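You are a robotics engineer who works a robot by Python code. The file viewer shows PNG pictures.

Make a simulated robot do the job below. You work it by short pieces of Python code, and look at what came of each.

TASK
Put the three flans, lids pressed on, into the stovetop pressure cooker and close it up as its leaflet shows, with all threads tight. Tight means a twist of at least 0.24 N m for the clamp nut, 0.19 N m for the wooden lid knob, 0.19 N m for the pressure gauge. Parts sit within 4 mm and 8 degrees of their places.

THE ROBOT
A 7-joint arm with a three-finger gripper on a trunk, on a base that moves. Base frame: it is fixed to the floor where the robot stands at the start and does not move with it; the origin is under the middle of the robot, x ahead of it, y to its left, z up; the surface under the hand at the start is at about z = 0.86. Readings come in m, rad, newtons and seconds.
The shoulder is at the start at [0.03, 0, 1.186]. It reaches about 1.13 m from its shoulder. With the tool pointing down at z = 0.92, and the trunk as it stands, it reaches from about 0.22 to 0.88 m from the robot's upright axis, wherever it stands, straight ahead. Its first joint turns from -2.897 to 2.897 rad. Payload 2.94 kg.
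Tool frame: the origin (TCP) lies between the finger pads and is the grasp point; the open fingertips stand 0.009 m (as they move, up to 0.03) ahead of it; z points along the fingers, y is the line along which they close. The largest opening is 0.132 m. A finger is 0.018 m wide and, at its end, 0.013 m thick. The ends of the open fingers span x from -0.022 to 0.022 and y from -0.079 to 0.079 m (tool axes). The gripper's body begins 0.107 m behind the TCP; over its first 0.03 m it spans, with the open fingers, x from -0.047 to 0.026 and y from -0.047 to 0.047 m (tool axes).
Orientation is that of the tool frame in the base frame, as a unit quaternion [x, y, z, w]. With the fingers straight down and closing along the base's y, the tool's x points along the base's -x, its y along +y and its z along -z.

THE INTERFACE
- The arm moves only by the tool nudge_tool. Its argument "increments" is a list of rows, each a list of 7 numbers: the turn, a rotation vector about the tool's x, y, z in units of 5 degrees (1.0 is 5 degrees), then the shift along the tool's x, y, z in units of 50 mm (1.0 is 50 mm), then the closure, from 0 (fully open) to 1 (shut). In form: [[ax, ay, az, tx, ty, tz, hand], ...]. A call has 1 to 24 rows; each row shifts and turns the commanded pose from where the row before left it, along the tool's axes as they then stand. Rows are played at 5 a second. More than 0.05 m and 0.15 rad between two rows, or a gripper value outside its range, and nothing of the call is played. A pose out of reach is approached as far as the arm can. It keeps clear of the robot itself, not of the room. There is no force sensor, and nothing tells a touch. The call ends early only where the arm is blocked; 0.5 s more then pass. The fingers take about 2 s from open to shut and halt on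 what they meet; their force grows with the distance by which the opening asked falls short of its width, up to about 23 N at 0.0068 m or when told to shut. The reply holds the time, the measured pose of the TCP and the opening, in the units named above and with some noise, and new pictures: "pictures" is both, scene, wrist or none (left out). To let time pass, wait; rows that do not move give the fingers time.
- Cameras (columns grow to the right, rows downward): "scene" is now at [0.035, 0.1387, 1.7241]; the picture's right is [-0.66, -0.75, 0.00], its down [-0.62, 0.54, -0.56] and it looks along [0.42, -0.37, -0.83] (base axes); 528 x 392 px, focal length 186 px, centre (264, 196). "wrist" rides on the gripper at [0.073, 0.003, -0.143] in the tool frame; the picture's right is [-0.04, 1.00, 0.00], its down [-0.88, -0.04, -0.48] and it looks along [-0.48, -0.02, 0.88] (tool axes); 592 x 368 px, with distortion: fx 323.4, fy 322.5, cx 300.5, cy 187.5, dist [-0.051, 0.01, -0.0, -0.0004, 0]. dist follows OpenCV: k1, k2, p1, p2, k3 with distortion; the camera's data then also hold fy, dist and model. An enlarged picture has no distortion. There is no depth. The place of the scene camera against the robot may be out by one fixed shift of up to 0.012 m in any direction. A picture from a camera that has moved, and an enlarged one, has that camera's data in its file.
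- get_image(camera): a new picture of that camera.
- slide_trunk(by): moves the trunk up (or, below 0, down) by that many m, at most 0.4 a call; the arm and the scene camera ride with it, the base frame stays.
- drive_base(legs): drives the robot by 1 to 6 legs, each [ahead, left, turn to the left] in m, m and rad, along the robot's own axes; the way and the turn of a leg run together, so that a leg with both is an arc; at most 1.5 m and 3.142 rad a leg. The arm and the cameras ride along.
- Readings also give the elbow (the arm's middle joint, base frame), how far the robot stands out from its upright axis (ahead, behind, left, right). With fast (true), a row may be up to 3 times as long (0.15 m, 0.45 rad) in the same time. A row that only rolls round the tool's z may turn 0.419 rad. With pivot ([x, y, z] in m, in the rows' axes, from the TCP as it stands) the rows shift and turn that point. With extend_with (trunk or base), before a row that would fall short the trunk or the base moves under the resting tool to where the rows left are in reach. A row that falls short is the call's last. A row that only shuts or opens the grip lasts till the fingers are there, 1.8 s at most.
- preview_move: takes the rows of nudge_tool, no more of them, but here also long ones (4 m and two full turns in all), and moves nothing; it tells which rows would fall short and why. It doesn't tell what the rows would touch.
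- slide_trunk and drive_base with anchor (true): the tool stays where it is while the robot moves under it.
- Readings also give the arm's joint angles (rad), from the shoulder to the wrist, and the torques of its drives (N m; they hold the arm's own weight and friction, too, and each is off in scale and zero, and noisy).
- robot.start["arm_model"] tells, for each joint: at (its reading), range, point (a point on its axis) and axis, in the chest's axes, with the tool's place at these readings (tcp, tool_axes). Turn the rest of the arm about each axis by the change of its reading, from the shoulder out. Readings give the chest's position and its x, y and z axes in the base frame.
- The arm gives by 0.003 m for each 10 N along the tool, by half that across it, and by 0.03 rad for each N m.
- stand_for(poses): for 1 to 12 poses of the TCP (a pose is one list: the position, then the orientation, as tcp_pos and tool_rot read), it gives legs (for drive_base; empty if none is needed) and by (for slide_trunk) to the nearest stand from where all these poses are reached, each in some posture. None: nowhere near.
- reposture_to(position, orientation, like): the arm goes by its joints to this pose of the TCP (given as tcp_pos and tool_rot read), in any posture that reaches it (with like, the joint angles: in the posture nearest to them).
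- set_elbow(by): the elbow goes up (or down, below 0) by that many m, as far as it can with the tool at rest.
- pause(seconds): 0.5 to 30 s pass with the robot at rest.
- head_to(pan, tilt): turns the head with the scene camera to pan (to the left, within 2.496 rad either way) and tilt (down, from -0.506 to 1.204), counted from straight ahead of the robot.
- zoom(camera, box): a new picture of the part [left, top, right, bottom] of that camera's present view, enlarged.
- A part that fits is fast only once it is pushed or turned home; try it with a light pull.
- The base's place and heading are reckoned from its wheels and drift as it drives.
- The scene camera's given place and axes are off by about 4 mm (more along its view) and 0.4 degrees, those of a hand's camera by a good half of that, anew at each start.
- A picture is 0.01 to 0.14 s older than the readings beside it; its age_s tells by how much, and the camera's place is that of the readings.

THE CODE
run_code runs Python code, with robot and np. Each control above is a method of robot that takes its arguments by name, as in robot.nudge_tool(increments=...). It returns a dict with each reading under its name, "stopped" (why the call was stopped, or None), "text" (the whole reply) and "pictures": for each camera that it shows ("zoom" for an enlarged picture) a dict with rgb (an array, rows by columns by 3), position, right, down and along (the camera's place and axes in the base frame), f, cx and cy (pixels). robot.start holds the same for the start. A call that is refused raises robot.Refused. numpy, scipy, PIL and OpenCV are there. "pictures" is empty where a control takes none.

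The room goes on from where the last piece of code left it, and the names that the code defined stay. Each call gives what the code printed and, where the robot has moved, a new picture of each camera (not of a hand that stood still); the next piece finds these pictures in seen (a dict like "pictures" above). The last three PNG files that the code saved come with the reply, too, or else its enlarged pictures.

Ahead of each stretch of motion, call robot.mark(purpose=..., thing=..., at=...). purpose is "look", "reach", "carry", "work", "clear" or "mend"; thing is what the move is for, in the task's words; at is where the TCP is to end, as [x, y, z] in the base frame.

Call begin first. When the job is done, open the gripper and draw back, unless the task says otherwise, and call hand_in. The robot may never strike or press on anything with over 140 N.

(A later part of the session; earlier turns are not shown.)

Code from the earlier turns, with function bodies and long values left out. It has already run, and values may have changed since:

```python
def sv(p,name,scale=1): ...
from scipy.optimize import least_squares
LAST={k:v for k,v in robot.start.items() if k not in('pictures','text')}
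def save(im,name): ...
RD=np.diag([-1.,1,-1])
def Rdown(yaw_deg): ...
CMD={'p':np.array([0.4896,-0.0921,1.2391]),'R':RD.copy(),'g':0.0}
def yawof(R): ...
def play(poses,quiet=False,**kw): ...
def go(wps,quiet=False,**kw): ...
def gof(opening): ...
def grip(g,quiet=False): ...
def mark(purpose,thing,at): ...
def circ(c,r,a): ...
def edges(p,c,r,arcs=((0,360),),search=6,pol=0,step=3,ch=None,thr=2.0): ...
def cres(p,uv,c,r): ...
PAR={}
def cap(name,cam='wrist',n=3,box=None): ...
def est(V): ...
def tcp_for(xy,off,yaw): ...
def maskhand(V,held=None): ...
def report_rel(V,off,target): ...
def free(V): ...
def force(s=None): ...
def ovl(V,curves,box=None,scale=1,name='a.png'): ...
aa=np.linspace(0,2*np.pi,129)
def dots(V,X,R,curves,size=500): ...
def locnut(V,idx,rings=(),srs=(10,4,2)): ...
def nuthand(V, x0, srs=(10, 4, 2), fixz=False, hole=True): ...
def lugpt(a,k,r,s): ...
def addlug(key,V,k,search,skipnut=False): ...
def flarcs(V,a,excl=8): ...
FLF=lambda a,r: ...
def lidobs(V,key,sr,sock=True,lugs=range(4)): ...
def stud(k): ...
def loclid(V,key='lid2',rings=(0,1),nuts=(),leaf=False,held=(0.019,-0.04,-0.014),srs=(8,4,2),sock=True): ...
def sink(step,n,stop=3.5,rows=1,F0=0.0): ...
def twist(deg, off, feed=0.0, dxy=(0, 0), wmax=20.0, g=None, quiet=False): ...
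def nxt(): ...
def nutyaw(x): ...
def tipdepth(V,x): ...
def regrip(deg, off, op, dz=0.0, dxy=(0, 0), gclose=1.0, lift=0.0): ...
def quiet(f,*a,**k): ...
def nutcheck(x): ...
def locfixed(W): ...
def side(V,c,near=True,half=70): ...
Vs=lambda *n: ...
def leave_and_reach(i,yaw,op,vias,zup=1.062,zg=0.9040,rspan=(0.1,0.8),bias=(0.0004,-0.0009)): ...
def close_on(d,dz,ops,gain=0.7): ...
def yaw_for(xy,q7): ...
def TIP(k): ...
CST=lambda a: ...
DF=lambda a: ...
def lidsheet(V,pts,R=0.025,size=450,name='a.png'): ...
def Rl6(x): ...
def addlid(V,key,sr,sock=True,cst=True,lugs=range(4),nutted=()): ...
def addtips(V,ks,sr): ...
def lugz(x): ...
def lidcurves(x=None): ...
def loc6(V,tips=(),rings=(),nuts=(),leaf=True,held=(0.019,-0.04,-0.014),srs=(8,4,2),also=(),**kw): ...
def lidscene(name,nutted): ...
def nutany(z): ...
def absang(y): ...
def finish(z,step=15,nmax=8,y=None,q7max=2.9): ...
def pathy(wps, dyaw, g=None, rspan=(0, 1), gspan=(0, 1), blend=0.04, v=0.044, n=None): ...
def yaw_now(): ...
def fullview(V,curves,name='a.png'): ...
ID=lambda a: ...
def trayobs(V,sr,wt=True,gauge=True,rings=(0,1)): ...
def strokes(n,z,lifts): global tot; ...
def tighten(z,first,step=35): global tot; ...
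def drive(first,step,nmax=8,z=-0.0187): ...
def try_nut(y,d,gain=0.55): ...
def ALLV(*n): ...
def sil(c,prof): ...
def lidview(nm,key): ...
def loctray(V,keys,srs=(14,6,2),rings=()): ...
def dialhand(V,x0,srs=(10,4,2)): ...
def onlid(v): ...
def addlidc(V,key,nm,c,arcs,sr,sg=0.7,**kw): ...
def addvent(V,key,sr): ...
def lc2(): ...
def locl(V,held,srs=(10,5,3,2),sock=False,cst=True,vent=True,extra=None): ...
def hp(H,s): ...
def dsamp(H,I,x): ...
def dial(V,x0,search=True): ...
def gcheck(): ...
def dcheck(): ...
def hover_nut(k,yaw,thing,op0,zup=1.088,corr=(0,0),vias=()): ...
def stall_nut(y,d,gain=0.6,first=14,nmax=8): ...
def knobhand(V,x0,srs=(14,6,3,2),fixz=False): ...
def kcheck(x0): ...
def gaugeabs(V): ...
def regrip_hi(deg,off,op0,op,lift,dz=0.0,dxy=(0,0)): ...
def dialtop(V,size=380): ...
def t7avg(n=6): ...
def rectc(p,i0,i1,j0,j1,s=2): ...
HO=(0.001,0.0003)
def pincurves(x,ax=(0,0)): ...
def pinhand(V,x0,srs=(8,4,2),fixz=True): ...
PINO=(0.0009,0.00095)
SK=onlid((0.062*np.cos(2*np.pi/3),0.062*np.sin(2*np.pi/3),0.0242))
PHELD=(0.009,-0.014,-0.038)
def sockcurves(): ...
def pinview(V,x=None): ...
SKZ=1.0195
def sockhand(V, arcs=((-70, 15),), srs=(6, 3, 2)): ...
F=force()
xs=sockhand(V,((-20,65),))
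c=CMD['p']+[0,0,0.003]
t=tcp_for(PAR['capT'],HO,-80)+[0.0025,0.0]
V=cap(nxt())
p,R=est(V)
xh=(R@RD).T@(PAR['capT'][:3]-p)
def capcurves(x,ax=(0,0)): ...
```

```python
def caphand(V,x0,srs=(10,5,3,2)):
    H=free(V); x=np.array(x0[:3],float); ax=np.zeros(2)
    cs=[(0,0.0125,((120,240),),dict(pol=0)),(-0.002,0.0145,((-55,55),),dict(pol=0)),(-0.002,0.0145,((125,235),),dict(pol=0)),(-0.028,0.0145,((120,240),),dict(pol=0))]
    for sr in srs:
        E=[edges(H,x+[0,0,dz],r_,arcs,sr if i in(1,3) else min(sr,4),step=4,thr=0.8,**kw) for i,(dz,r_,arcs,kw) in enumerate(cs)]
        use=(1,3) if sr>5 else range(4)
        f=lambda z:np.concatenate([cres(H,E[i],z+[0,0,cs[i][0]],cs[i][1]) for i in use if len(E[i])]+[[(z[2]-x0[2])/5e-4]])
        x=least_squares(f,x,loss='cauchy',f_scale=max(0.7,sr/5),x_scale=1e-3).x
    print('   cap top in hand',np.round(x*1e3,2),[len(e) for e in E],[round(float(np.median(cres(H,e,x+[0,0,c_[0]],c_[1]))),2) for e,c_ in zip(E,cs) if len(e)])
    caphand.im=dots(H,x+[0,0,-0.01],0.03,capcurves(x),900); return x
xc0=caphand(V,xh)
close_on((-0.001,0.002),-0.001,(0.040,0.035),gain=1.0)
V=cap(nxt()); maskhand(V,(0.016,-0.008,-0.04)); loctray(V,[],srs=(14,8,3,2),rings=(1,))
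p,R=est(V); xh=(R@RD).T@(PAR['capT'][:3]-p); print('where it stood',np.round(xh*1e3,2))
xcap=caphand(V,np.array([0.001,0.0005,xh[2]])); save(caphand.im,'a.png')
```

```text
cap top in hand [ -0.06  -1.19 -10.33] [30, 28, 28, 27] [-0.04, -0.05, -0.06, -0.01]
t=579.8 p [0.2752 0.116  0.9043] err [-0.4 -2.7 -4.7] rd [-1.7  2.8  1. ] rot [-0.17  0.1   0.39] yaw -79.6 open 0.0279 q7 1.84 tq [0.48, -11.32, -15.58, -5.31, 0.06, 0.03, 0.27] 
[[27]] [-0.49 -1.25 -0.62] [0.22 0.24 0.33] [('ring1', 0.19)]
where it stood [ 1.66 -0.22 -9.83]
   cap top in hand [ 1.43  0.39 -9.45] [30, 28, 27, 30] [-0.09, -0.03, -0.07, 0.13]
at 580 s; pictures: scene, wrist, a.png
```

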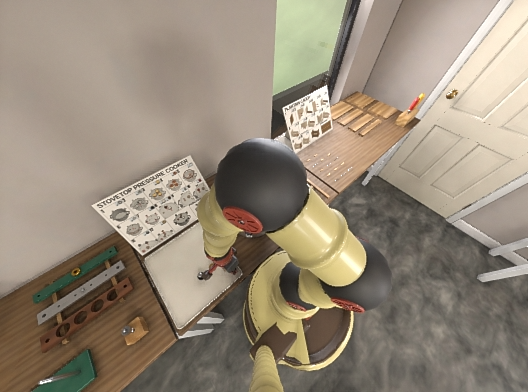

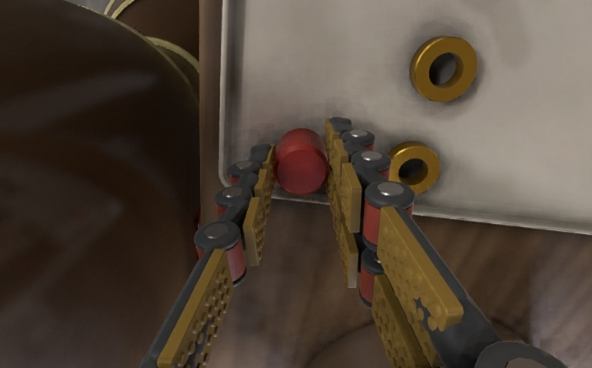

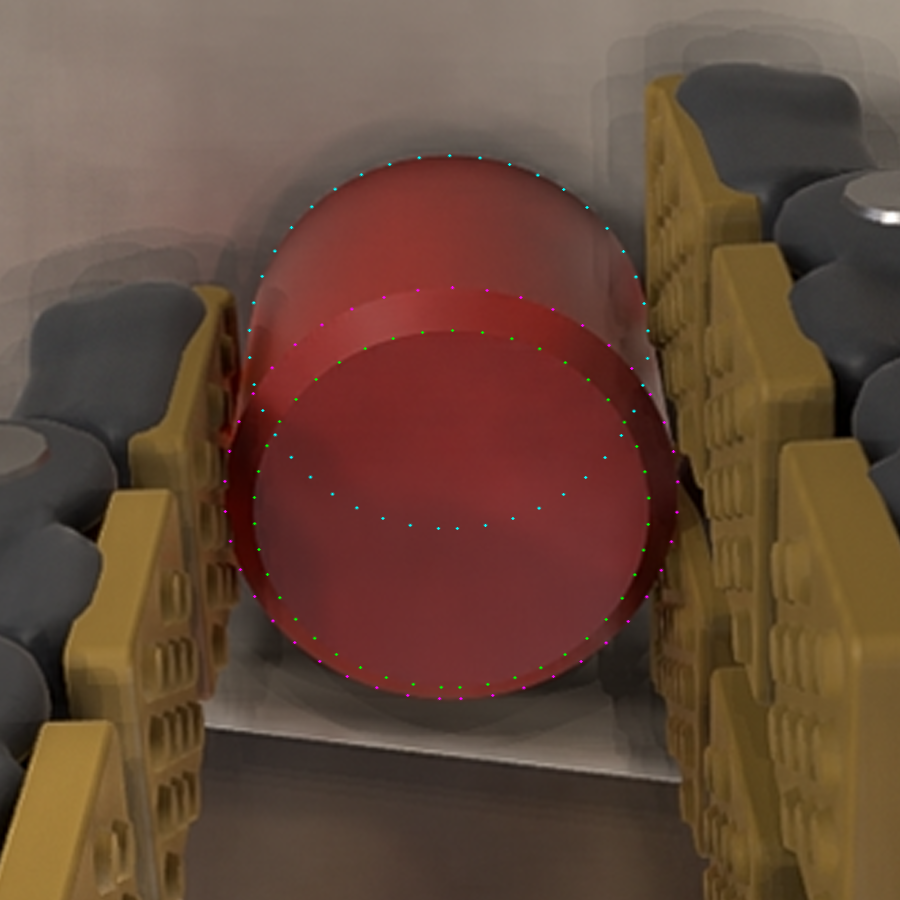

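```python
CAPO=(0.0013,0.0004); YC=-64.
t=tcp_for(SK,CAPO,YC)+[0.0013,0.0008]; c=CMD['p'].copy()
mark('carry','red cap',[*t,1.047])
go([[c[0],c[1],1.10],[t[0],t[1],1.105],[t[0],t[1],1.079]],R=Rdown(YC),rspan=(0.3,0.8),v=0.042,blend=0.045)
V=cap(nxt()); sv(V,'b.png',1)
CHELD=(0.017,-0.008,-0.039)
xcap=caphand(V,xcap)
locl(V,CHELD,srs=(16,8,3,2),sock=False,cst=False); p,R=est(V)
d=report_rel(V,[xcap[0],xcap[1],xcap[2]-0.028],SK); print('foot over socket top %.2f'%((p[2]+xcap[2]-0.028-SKZ)*1e3))
xs=sockhand(V,((-55,60),))
save(dots(free(V),xs+[0,0,0.015],0.032,sockhand.c+capcurves(xcap)+[circ(xs+[0,0,0.0105],0.006,aa[::3])],1000),'a.png')
```

```text
t=582.6 p [ 0.3857 -0.0688  1.0763] err [-1.1  0.1 -2.7] rd [-2.1  1.2  0.4] rot [-0.27 -0.06  0.19] yaw -63.8 open 0.0279 q7 0.93 tq [0.3, -11.14, -16.41, -11.76, 0.16, -0.09, 0.24] 
   cap top in hand [ 1.46  0.4  -9.48] [30, 28, 28, 29] [-0.02, -0.0, 0.03, -0.02]
 loc {'fl': 80, 'foot': 42} [0, 0] 0 v [-0.78  0.03 -1.07] sd [0.26 0.2  0.07] [('lidfl', 0.45), ('lidfoot', 0.8)]
tool [ 0.3847 -0.0684  1.0771] tool-cmd mm [-2.05  0.41 -1.86] tilt [-0.19 -0.03  0.17] needed shift mm [ 0.65 -0.95]
foot over socket top 20.16
   socket in hand [  2.92   1.22 -57.65] model [  2.54   0.59 -57.65] [0, 23] med 0.06
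at 583 s; pictures: scene, wrist, b.png, a.png
```

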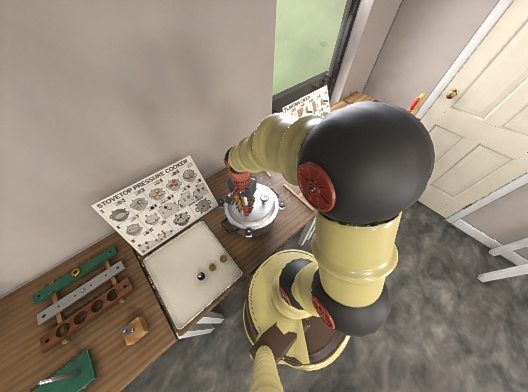

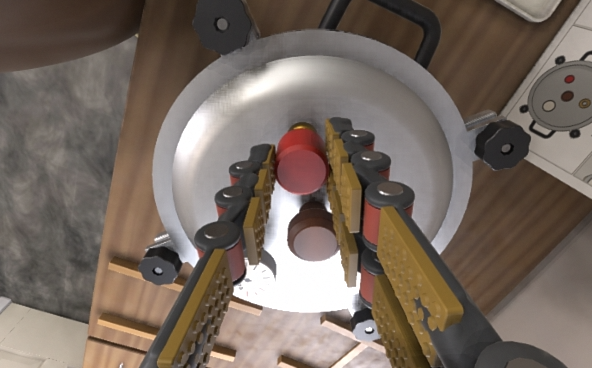

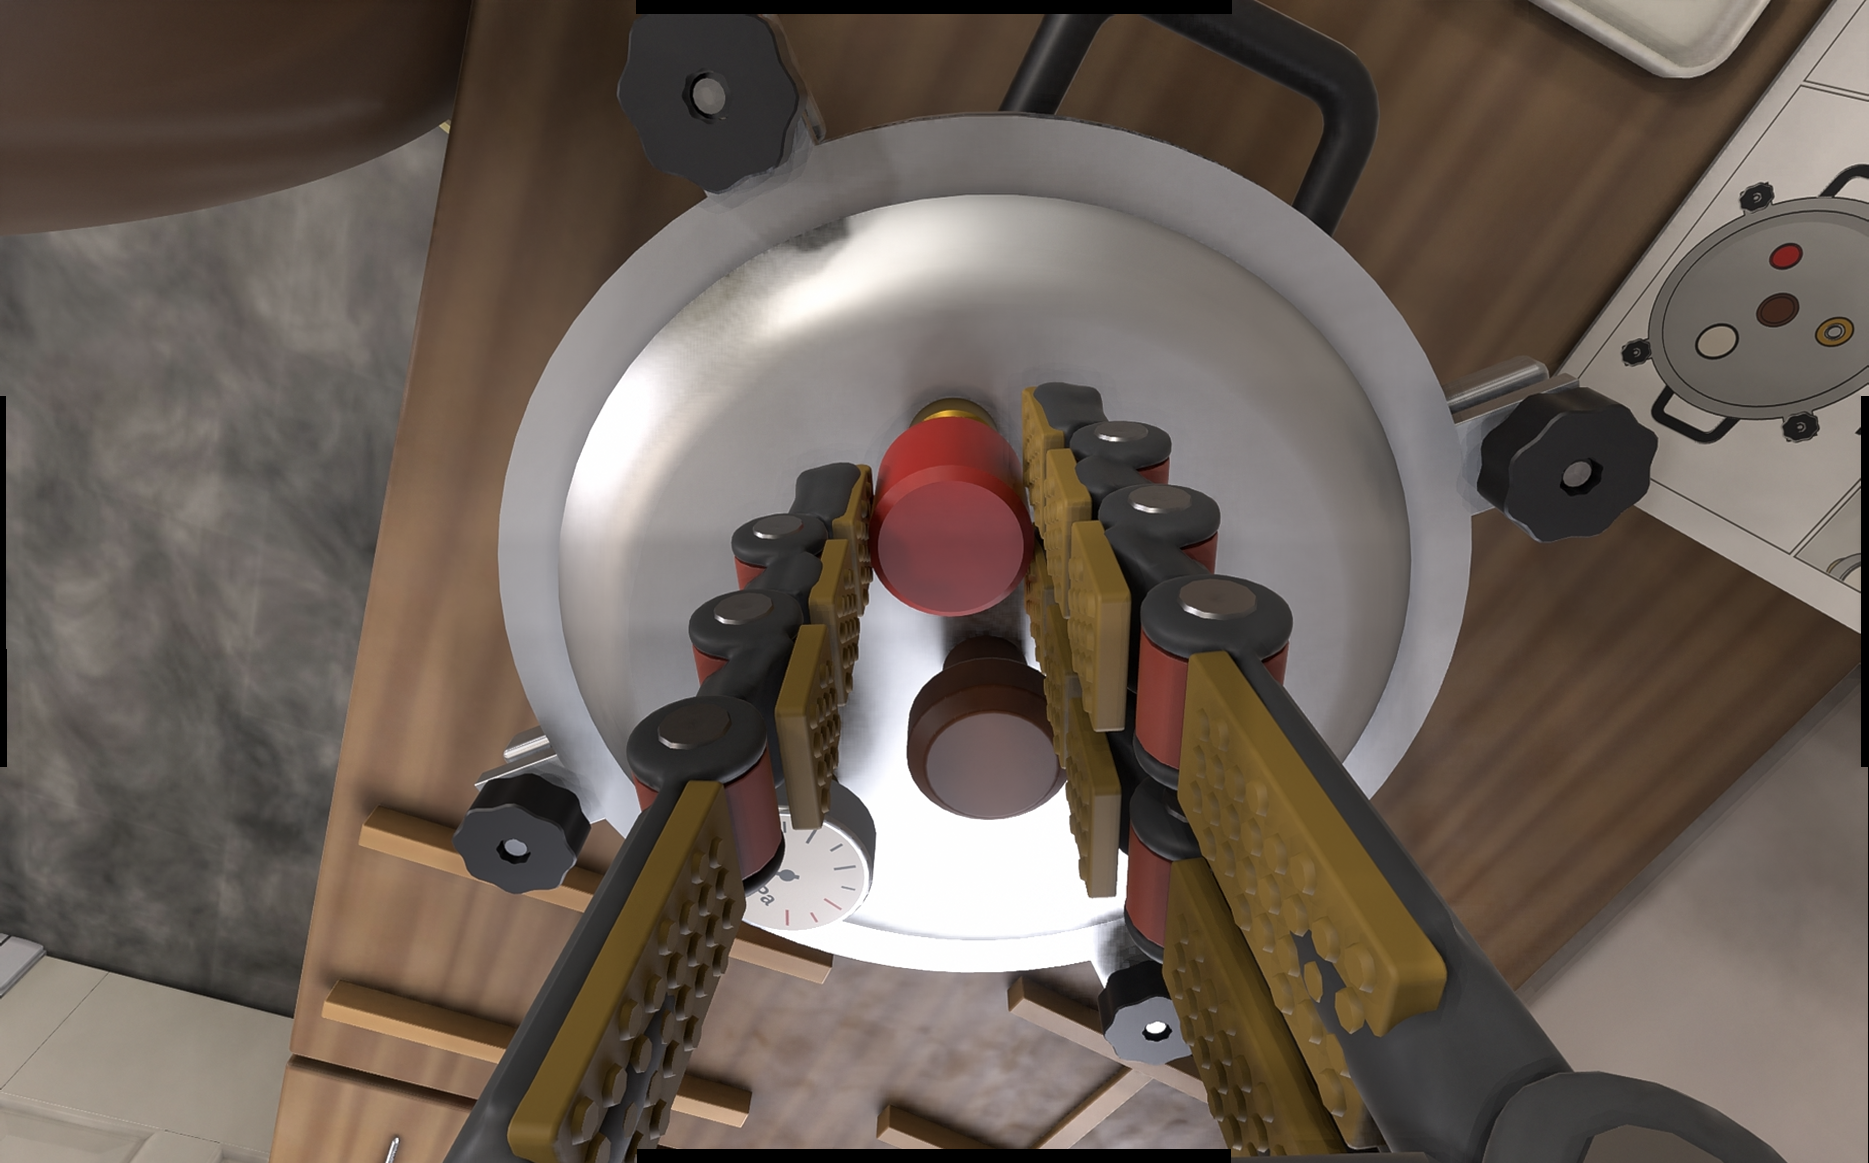

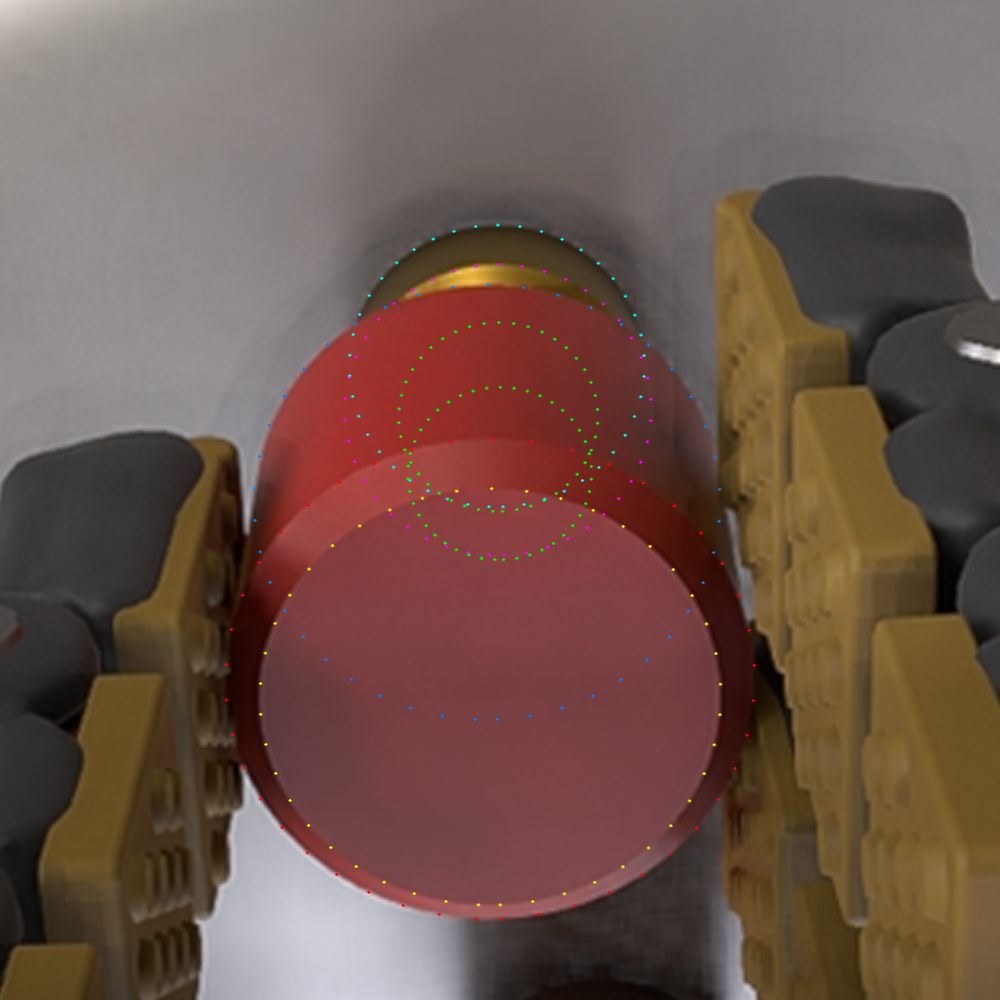

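```python
BIAS=np.array([0.00035,0.00052])
def capview():
    V=cap(nxt()); x=caphand(V,xcap); quiet(locl,V,CHELD,srs=(16,8,3,2),sock=False,cst=False); p,R=est(V)
    s=(R@RD).T@(np.array([*SK[:2],SKZ])-p); s[:2]+=BIAS; dh=s[:2]-x[:2]; d=((R@RD)[:2,:2])@dh
    print('tool-cmd',np.round((p-CMD['p'])*1e3,2),'needed',np.round(d*1e3,2),'foot over socket top %.2f'%((x[2]-0.028-s[2])*1e3),'F',np.round(force(),1))
    save(dots(free(V),s+[0,0,0.01],0.032,[circ(s+[0,0,-0.010],0.0105,aa[::3])]+capcurves(x),900),'a.png'); return V,d,x
go([CMD['p']+[0.0007,0.0001,-0.0165]],v=0.008)
V,d,xcap=capview()
```

```text
t=584.1 p [ 0.3863 -0.0694  1.0613] err [-1.2 -0.6 -1.2] rd [-1.   0.5 -1.7] rot [-0.17  0.11  0.27] yaw -63.7 open 0.0279 q7 0.92 tq [-0.24, -13.49, -16.56, -11.23, -0.06, -0.14, 0.29] 
   cap top in hand [ 1.45  0.41 -9.47] [30, 28, 28, 27] [-0.04, -0.0, 0.03, 0.11]
tool-cmd [-1.31 -0.76 -1.6 ] needed [-0.09 -0.01] foot over socket top 3.93 F [-0.3  0.1  0.2]
at 584 s; pictures: scene, wrist, a.png
```

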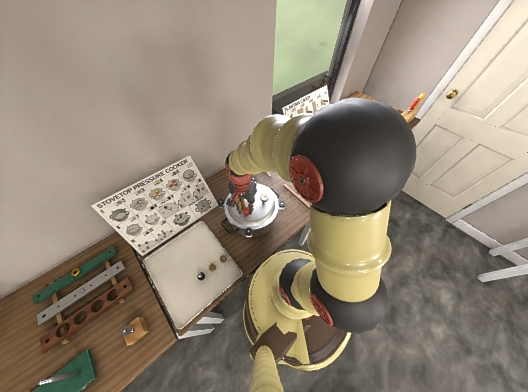

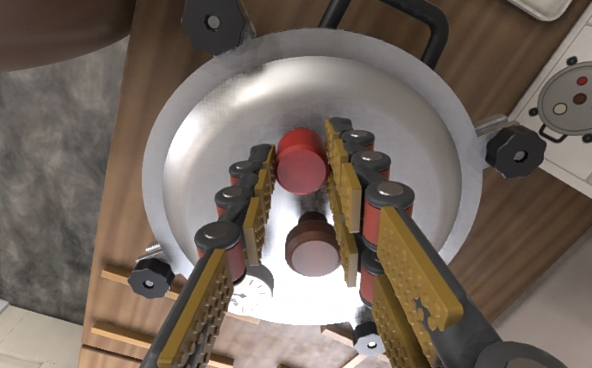

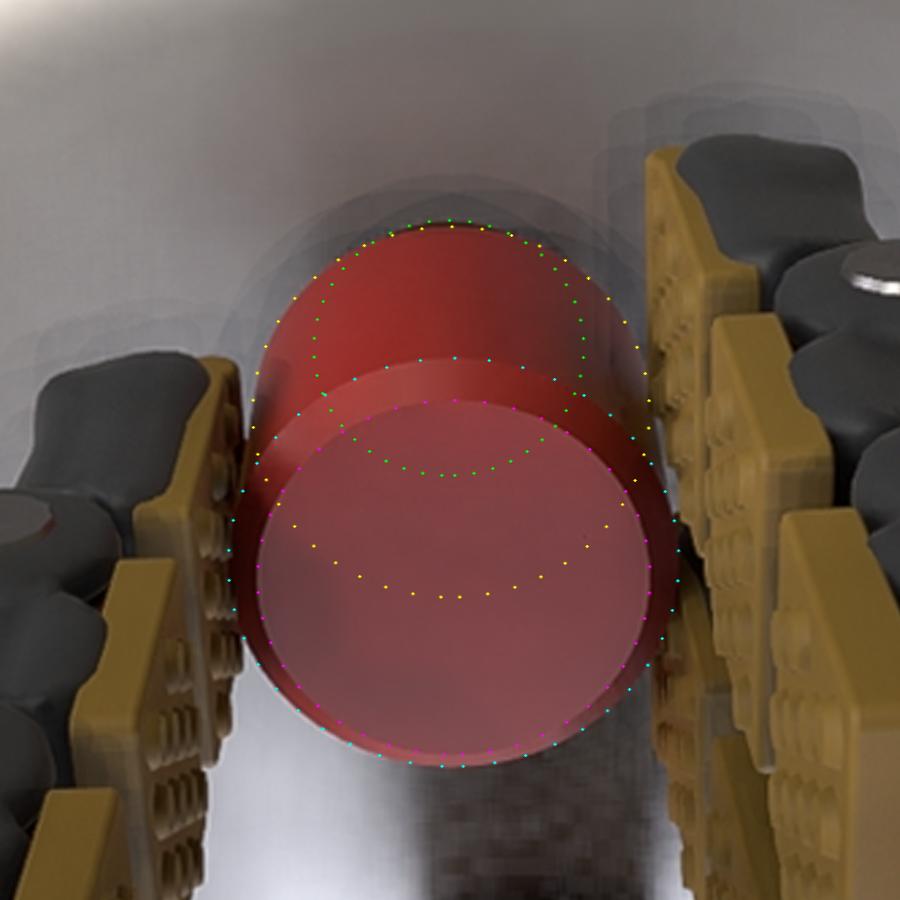

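```python
hit=sink(0.0055,1,stop=4.0,rows=2)
if not hit: hit=sink(0.003,4,stop=5.0)
V,d,xcap=capview()
```

```text
cmd z 1.0570 meas 1.0528 1.0530 F [ 0.5 -0.3 -1.5] t7 0.25
  cmd z 1.0540 meas 1.0516 1.0517 F [ 0.7 -1.4  1.4] t7 0.12
  cmd z 1.0510 meas 1.0485 1.0490 F [ 1.1 -0.6  1. ] t7 0.32
  cmd z 1.0480 meas 1.0471 1.0459 F [ 1.3 -1.1  3.8] t7 0.32
  cmd z 1.0450 meas 1.0454 1.0459 F [ 0.3  2.2 10. ] t7 0.17
   cap top in hand [ 1.5   0.42 -9.51] [30, 28, 28, 30] [-0.03, -0.01, 0.05, -0.11]
tool-cmd [-1.9  -0.72  2.15] needed [ 0.38 -0.08] foot over socket top -9.86 F [ 0.3  2.2 10. ]
at 588 s; pictures: scene, wrist, a.png
```

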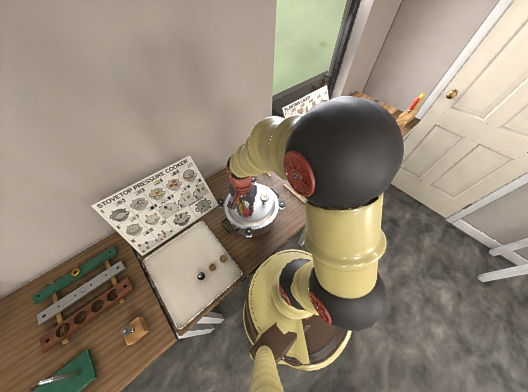

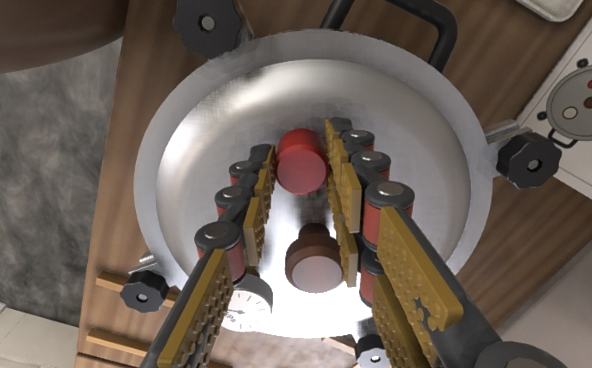

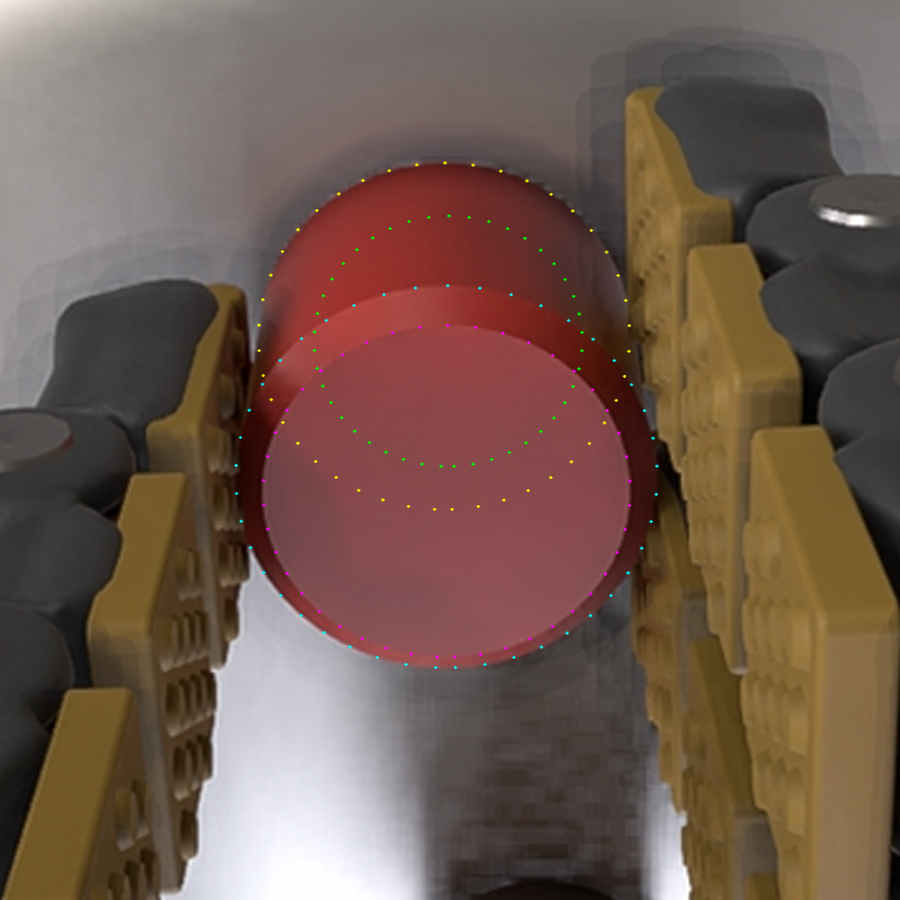

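```python
mark('work','red cap',CMD['p']+[0,0,-0.005])
go([CMD['p']+[0,0,-0.005]],v=0.004); print(force()); V,d,xcap=capview()
go([[*CMD['p'][:2],1.0522]],v=0.006); print(force()); V,d,xcap=capview()
```

```text
t=588.4 p [ 0.387  -0.0702  1.0463] err [-0.5 -1.5  6.3] rd [-0.6  1.7 -0.3] rot [-0.28 -0.03  0.24] yaw -63.8 open 0.0279 q7 0.93 tq [-1.38, -5.26, -8.97, -4.95, 0.45, -0.41, 0.26] 
[-1.9295 -2.6303 21.2011]
   cap top in hand [ 1.49  0.41 -9.46] [30, 28, 28, 30] [-0.09, -0.07, -0.04, 0.09]
tool-cmd [-1.43 -0.76  7.2 ] needed [-0.05  0.04] foot over socket top -9.76 F [-1.9 -2.6 21.2]
t=589.5 p [ 0.3869 -0.0703  1.0462] err [-0.6 -1.5 -6. ] rd [-0.6  1.7 -0.2] rot [-0.21 -0.07  0.25] yaw -63.7 open 0.0279 q7 0.92 tq [1.72, -14.71, -18.22, -8.79, 0.04, 1.79, 0.25] 
[ 7.0277 -1.0754 -8.4194]
   cap top in hand [ 1.48  0.44 -9.43] [30, 28, 28, 30] [-0.1, -0.08, -0.09, 0.13]
tool-cmd [-1.48 -0.82 -4.98] needed [-0.05  0.05] foot over socket top -9.71 F [ 7.  -1.1 -8.4]
at 590 s; pictures: scene, wrist, a.png
```

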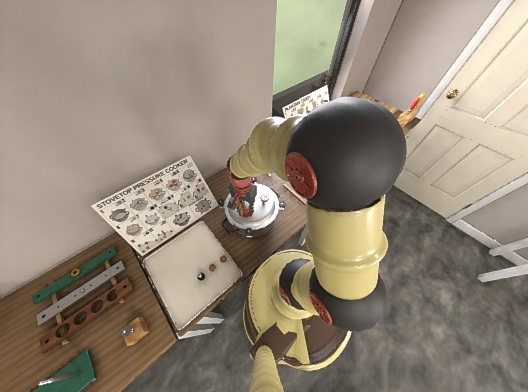

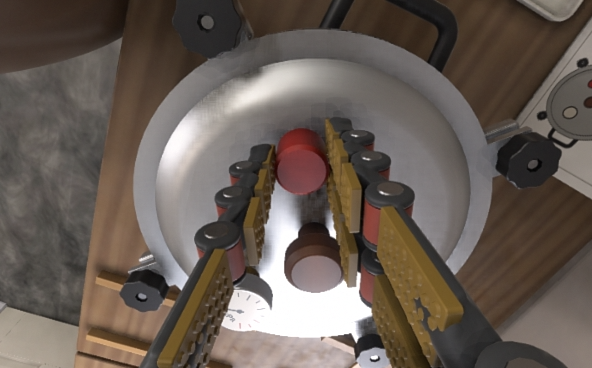

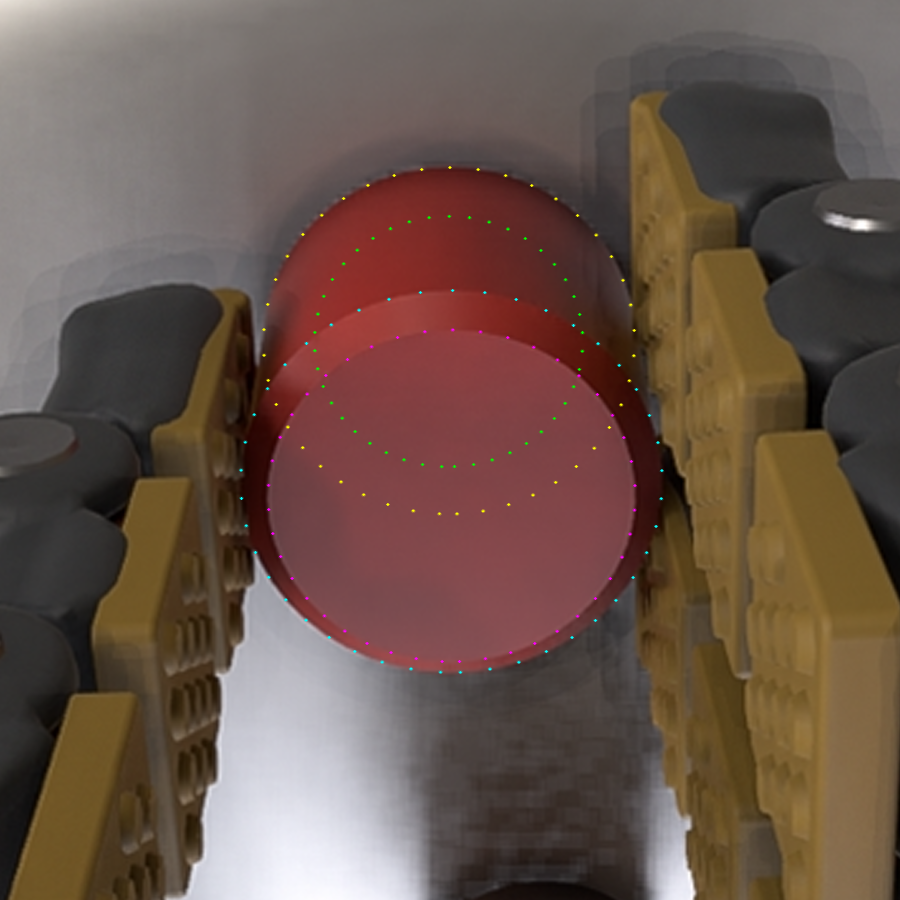

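```python
c=CMD['p'].copy(); mark('clear','red cap',[c[0],c[1],1.09]); grip(gof(0.037),quiet=True); print('open',LAST['opening'])
YW=-35.; t=tcp_for(PAR['wtT'],(0.0012,0.0007),YW)+[0.001,0.0005]
mark('reach','weight valve',[*t,0.914])
go([[c[0],c[1],1.095],[t[0]+0.005,t[1]-0.08,1.08],[t[0],t[1],0.99],[t[0],t[1],0.919]],R=Rdown(YW),rspan=(0.15,0.75),g=gof(0.033),gspan=(0.2,0.6),v=0.042,blend=0.03)
V=cap(nxt()); sv(V,'b.png',1); maskhand(V); loctray(V,['wtT'],srs=(24,8,3,2),rings=(1,0))
p,R=est(V); print('tool',p,np.round((p-CMD['p'])*1e3,2),yawof(R))
xh=(R@RD).T@(PAR['wtT'][:3]-p); print('weight in hand',np.round(xh*1e3,2))
def wtcurves(x): return [circ(x,0.006,aa[::3]),circ(x+[0,0,-0.002],0.008,aa[::3]),circ(x+[0,0,-0.028],0.016,aa[::3]),circ(x+[0,0,-0.038],0.016,aa[::3]),circ(x+[0,0,-0.028],0.008,aa[::3])]
save(dots(free(V),xh+[0,0,-0.015],0.033,wtcurves(xh),900),'a.png')
```

```text
open 0.0372
t=593.6 p [0.3358 0.2322 0.9158] err [-4.3  0.7 -3.2] rd [0.3 1.9 0. ] rot [ 0.13 -0.02  0.45] yaw -34.6 open 0.0338 q7 1.25 tq [0.99, -18.17, -17.07, -7.06, 0.06, -0.11, 0.15] 
[[40], [0], [0]] [ 0.06 -0.61  0.84] [0.2  0.2  0.41] [('wtT', 0.13)]
tool [0.3357 0.2323 0.9147] [-4.42  0.83 -4.29] -34.55054648052993
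weight in hand [ 4.79  1.51 -9.42]
at 594 s; pictures: scene, wrist, b.png, a.png
```

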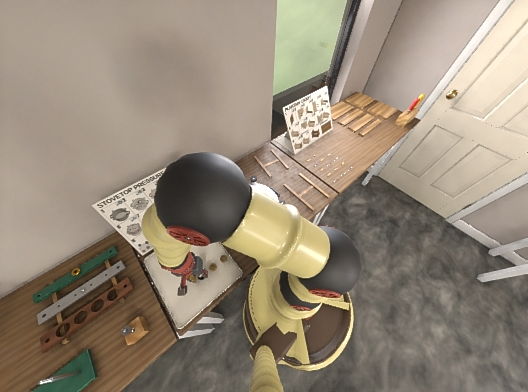

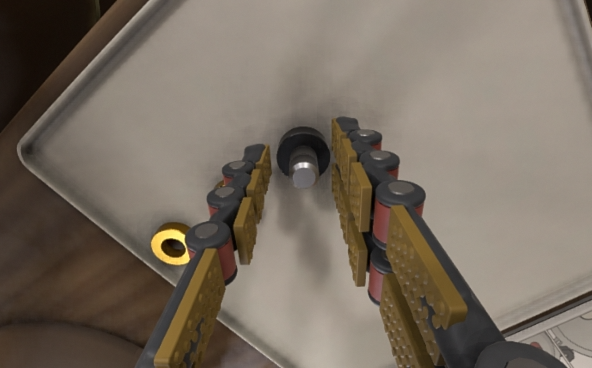

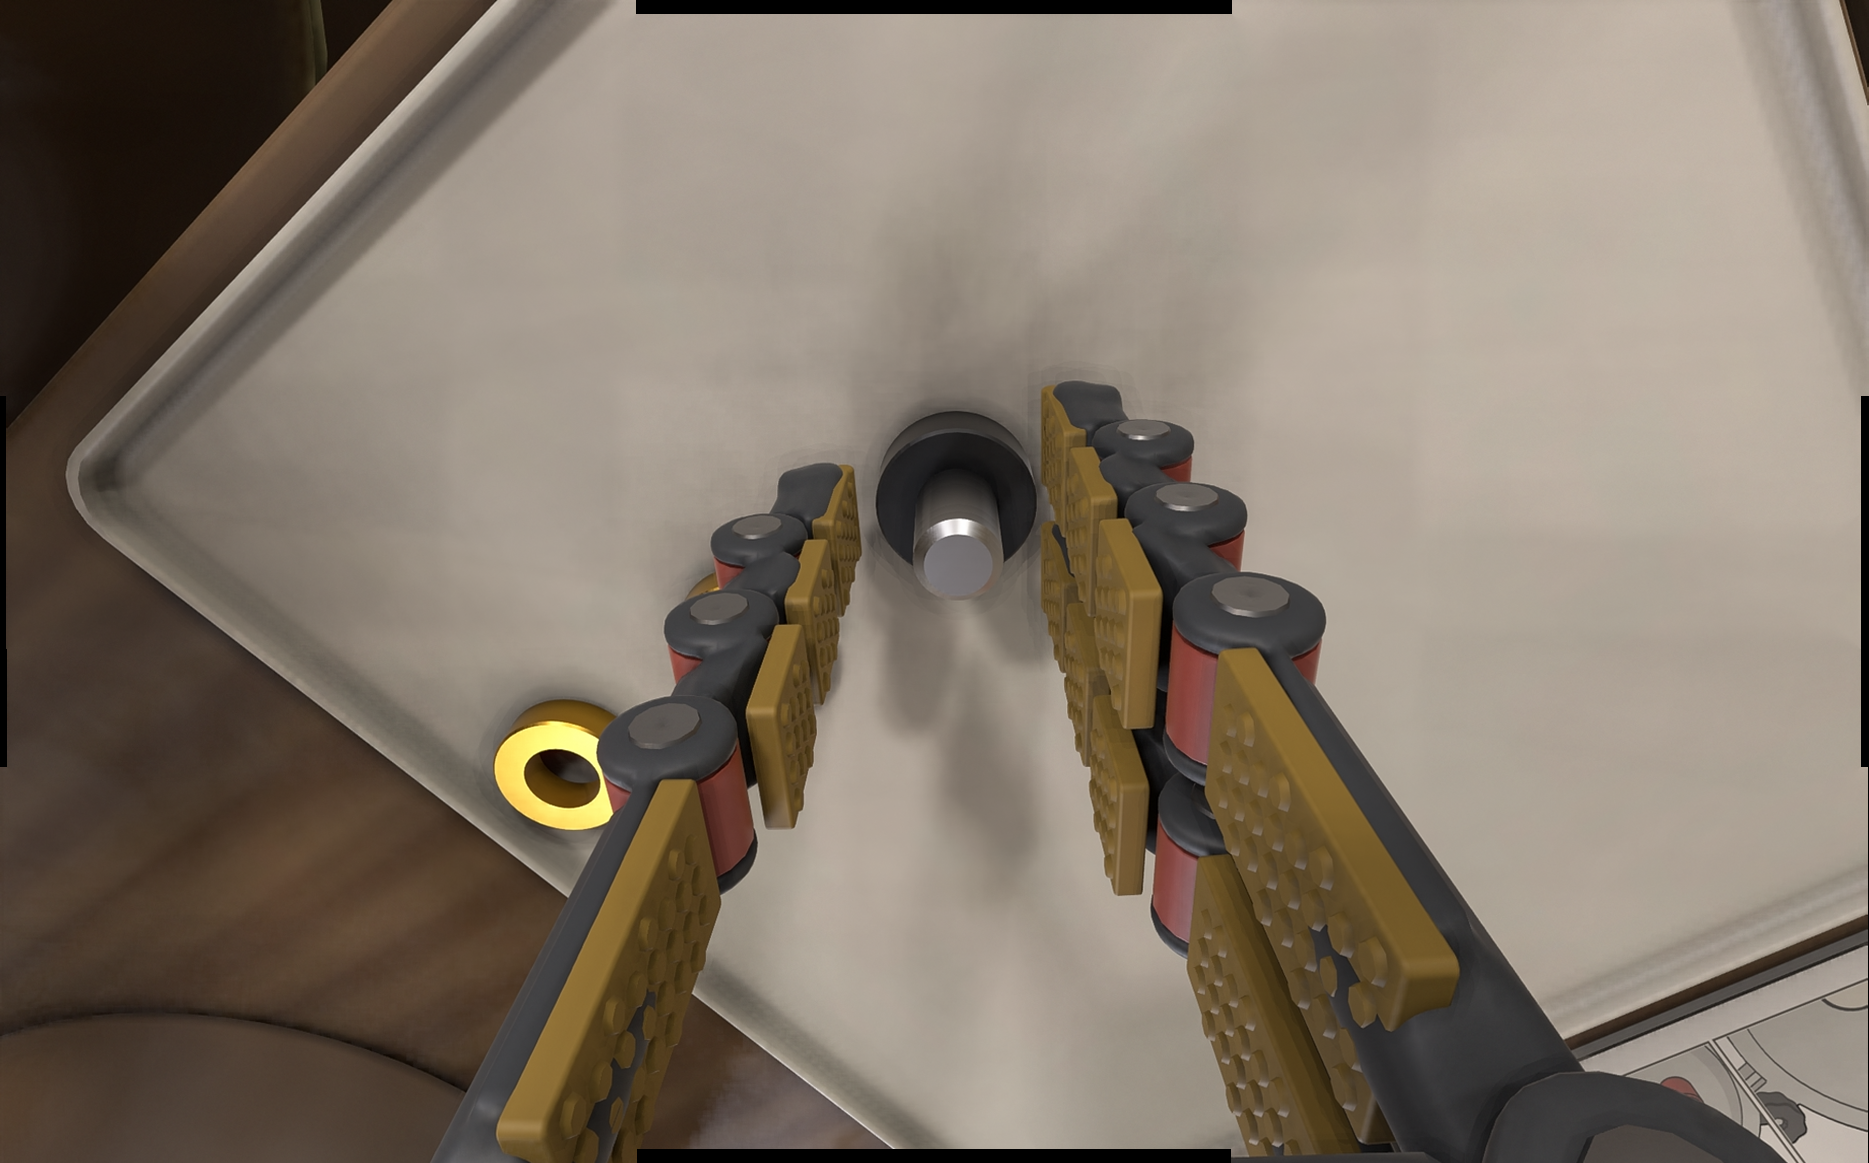

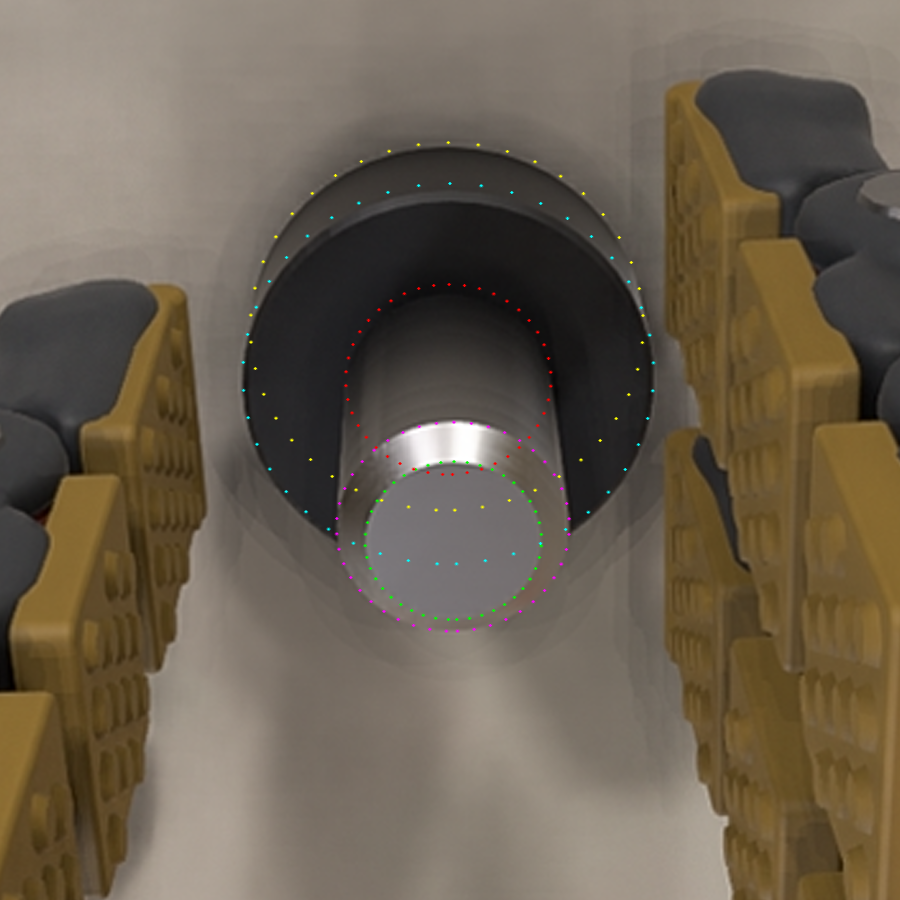

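```python
def wthand(V,x0,srs=(12,5,3,2)):
    H=free(V); x=np.array(x0[:3],float)
    cs=[(0,0.006,((0,360),),dict(pol=0)),(-0.002,0.008,((130,230),),dict(pol=0)),(-0.0374,0.016,((150,240),),dict(pol=1))]
    for sr in srs:
        E=[edges(H,x+[0,0,dz],r_,arcs,sr if i in(2,) else min(sr,6),step=5,thr=0.8,**kw) for i,(dz,r_,arcs,kw) in enumerate(cs)]
        f=lambda z:np.concatenate([cres(H,E[i],z+[0,0,cs[i][0]],cs[i][1]) for i in range(3) if len(E[i])]+[[(z[2]-x0[2])/5e-4]])
        x=least_squares(f,x,loss='cauchy',f_scale=max(0.7,sr/5),x_scale=1e-3).x
    print('   weight top in hand',np.round(x*1e3,2),[len(e) for e in E],[round(float(np.median(cres(H,e,x+[0,0,c_[0]],c_[1]))),2) for e,c_ in zip(E,cs) if len(e)])
    wthand.im=dots(H,x+[0,0,-0.015],0.03,wtcurves(x),900); return x
def wtcurves(x): return [circ(x,0.006,aa[::3]),circ(x+[0,0,-0.002],0.008,aa[::3]),circ(x+[0,0,-0.0266],0.016,aa[::3]),circ(x+[0,0,-0.0374],0.016,aa[::3])]
x0=wthand(V,xh)
close_on((0.0014,0.0002),-0.001,(0.027,0.022),gain=1.0)
V=cap(nxt()); xw=wthand(V,np.array([0.0013,0.0007,-0.0098])); save(wthand.im,'a.png')
```

```text
weight top in hand [  5.15   1.5  -10.15] [72, 19, 18] [-0.05, 0.17, -0.05]
t=594.6 p [0.3377 0.2313 0.9153] err [-3.9 -0.4 -2.7] rd [ 0.2  1.4 -0.2] rot [-0.08  0.04  0.4 ] yaw -34.6 open 0.0155 q7 1.25 tq [0.63, -18.51, -17.27, -7.71, -0.05, 0.04, 0.21] 
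   weight top in hand [  2.86   0.2  -10.26] [69, 20, 18] [0.07, 0.3, -1.03]
at 595 s; pictures: scene, wrist, a.png
```

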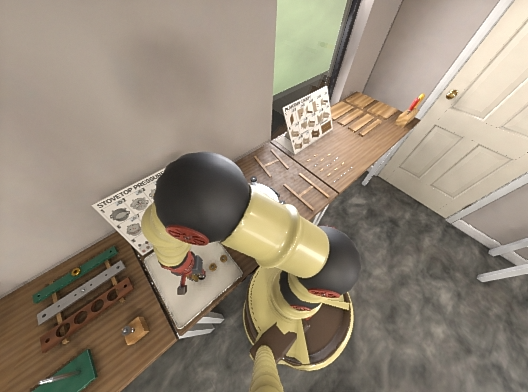

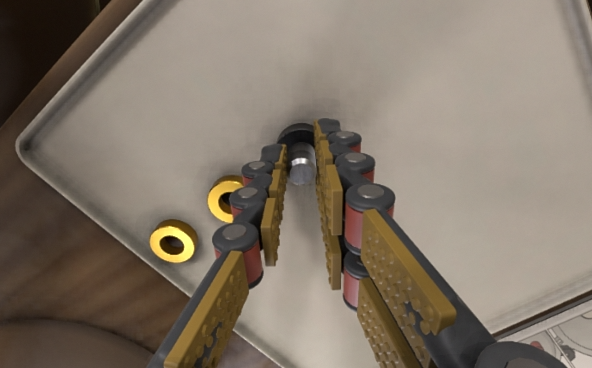

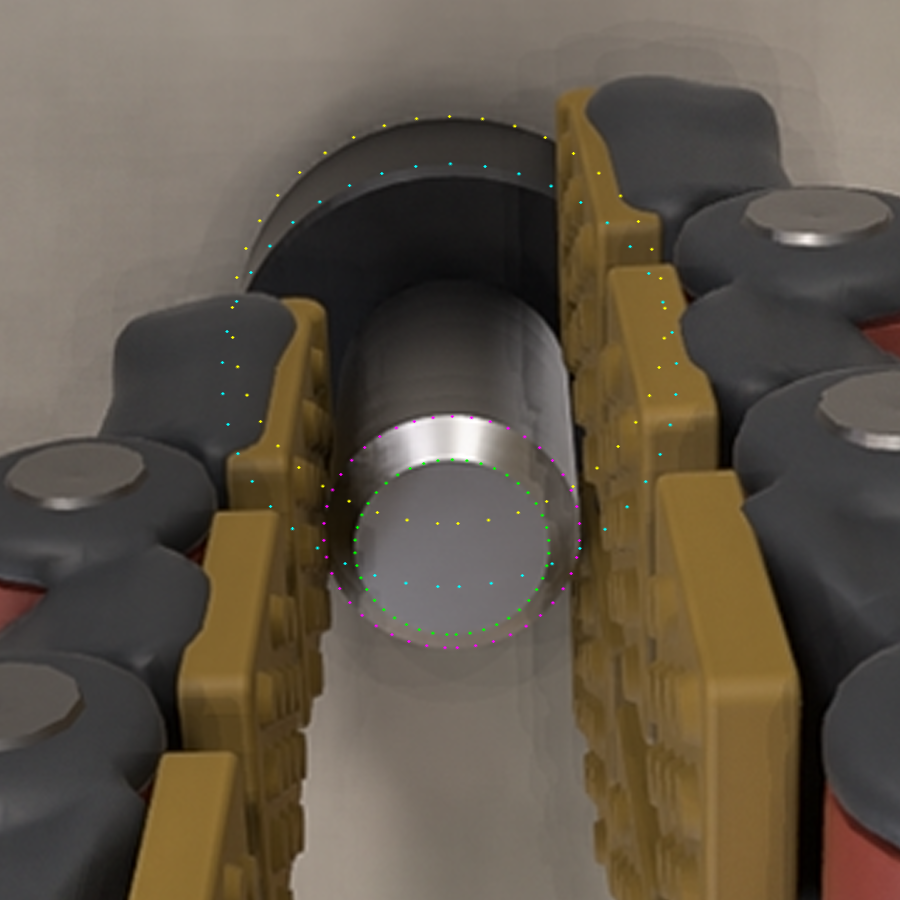

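```python
VT=onlid((0.062,0,0.0388)); print(VT); YV=-10.
t=tcp_for(VT,xw,YV)+[0.0015,0.001]; c=CMD['p'].copy()
mark('carry','weight valve',[*t,1.06])
go([[c[0],c[1],1.11],[t[0],t[1],1.12],[t[0],t[1],1.095]],R=Rdown(YV),rspan=(0.25,0.8),v=0.042,blend=0.05)
V=cap(nxt()); sv(V,'b.png',1)
WHELD=(0.02,-0.008,-0.05)
xw=wthand(V,xw); 
locl(V,WHELD,srs=(16,8,3,2),sock=False,cst=False,vent=False); p,R=est(V)
d=report_rel(V,[xw[0],xw[1],xw[2]-0.038],VT); print('foot over vent top %.2f'%((p[2]+xw[2]-0.038-VT[2])*1e3))
s=(R@RD).T@(VT-p)
save(dots(free(V),xw+[0,0,-0.03],0.036,wtcurves(xw)+[circ(s+[0,0,-0.0248],0.004,aa[::4])],1000),'a.png')
```

```text
[ 0.4811 -0.1213  1.035 ]
t=598.3 p [ 0.4782 -0.1195  1.0921] err [-1.6  0.5 -2.9] rd [ 0.6  0.2 -0.2] rot [-0.03  0.15  0.53] yaw -9.5 open 0.0155 q7 -0.10 tq [0.19, -19.04, -19.73, -12.72, -0.09, -0.2, 0.3] 
   weight top in hand [ 2.26  0.41 -9.89] [70, 18, 0] [0.05, 0.07]
 loc {'fl': 48, 'foot': 24} 0 0 v [-0.38  0.36 -0.27] sd [0.3  0.3  0.16] [('lidfl', 0.46), ('lidfoot', 1.04)]
tool [ 0.4783 -0.12    1.0925] tool-cmd mm [-1.41 -0.03 -2.5 ] tilt [-0.07  0.13  0.53] needed shift mm [ 0.57 -1.25]
foot over vent top 9.59
at 598 s; pictures: scene, wrist, b.png, a.png
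```

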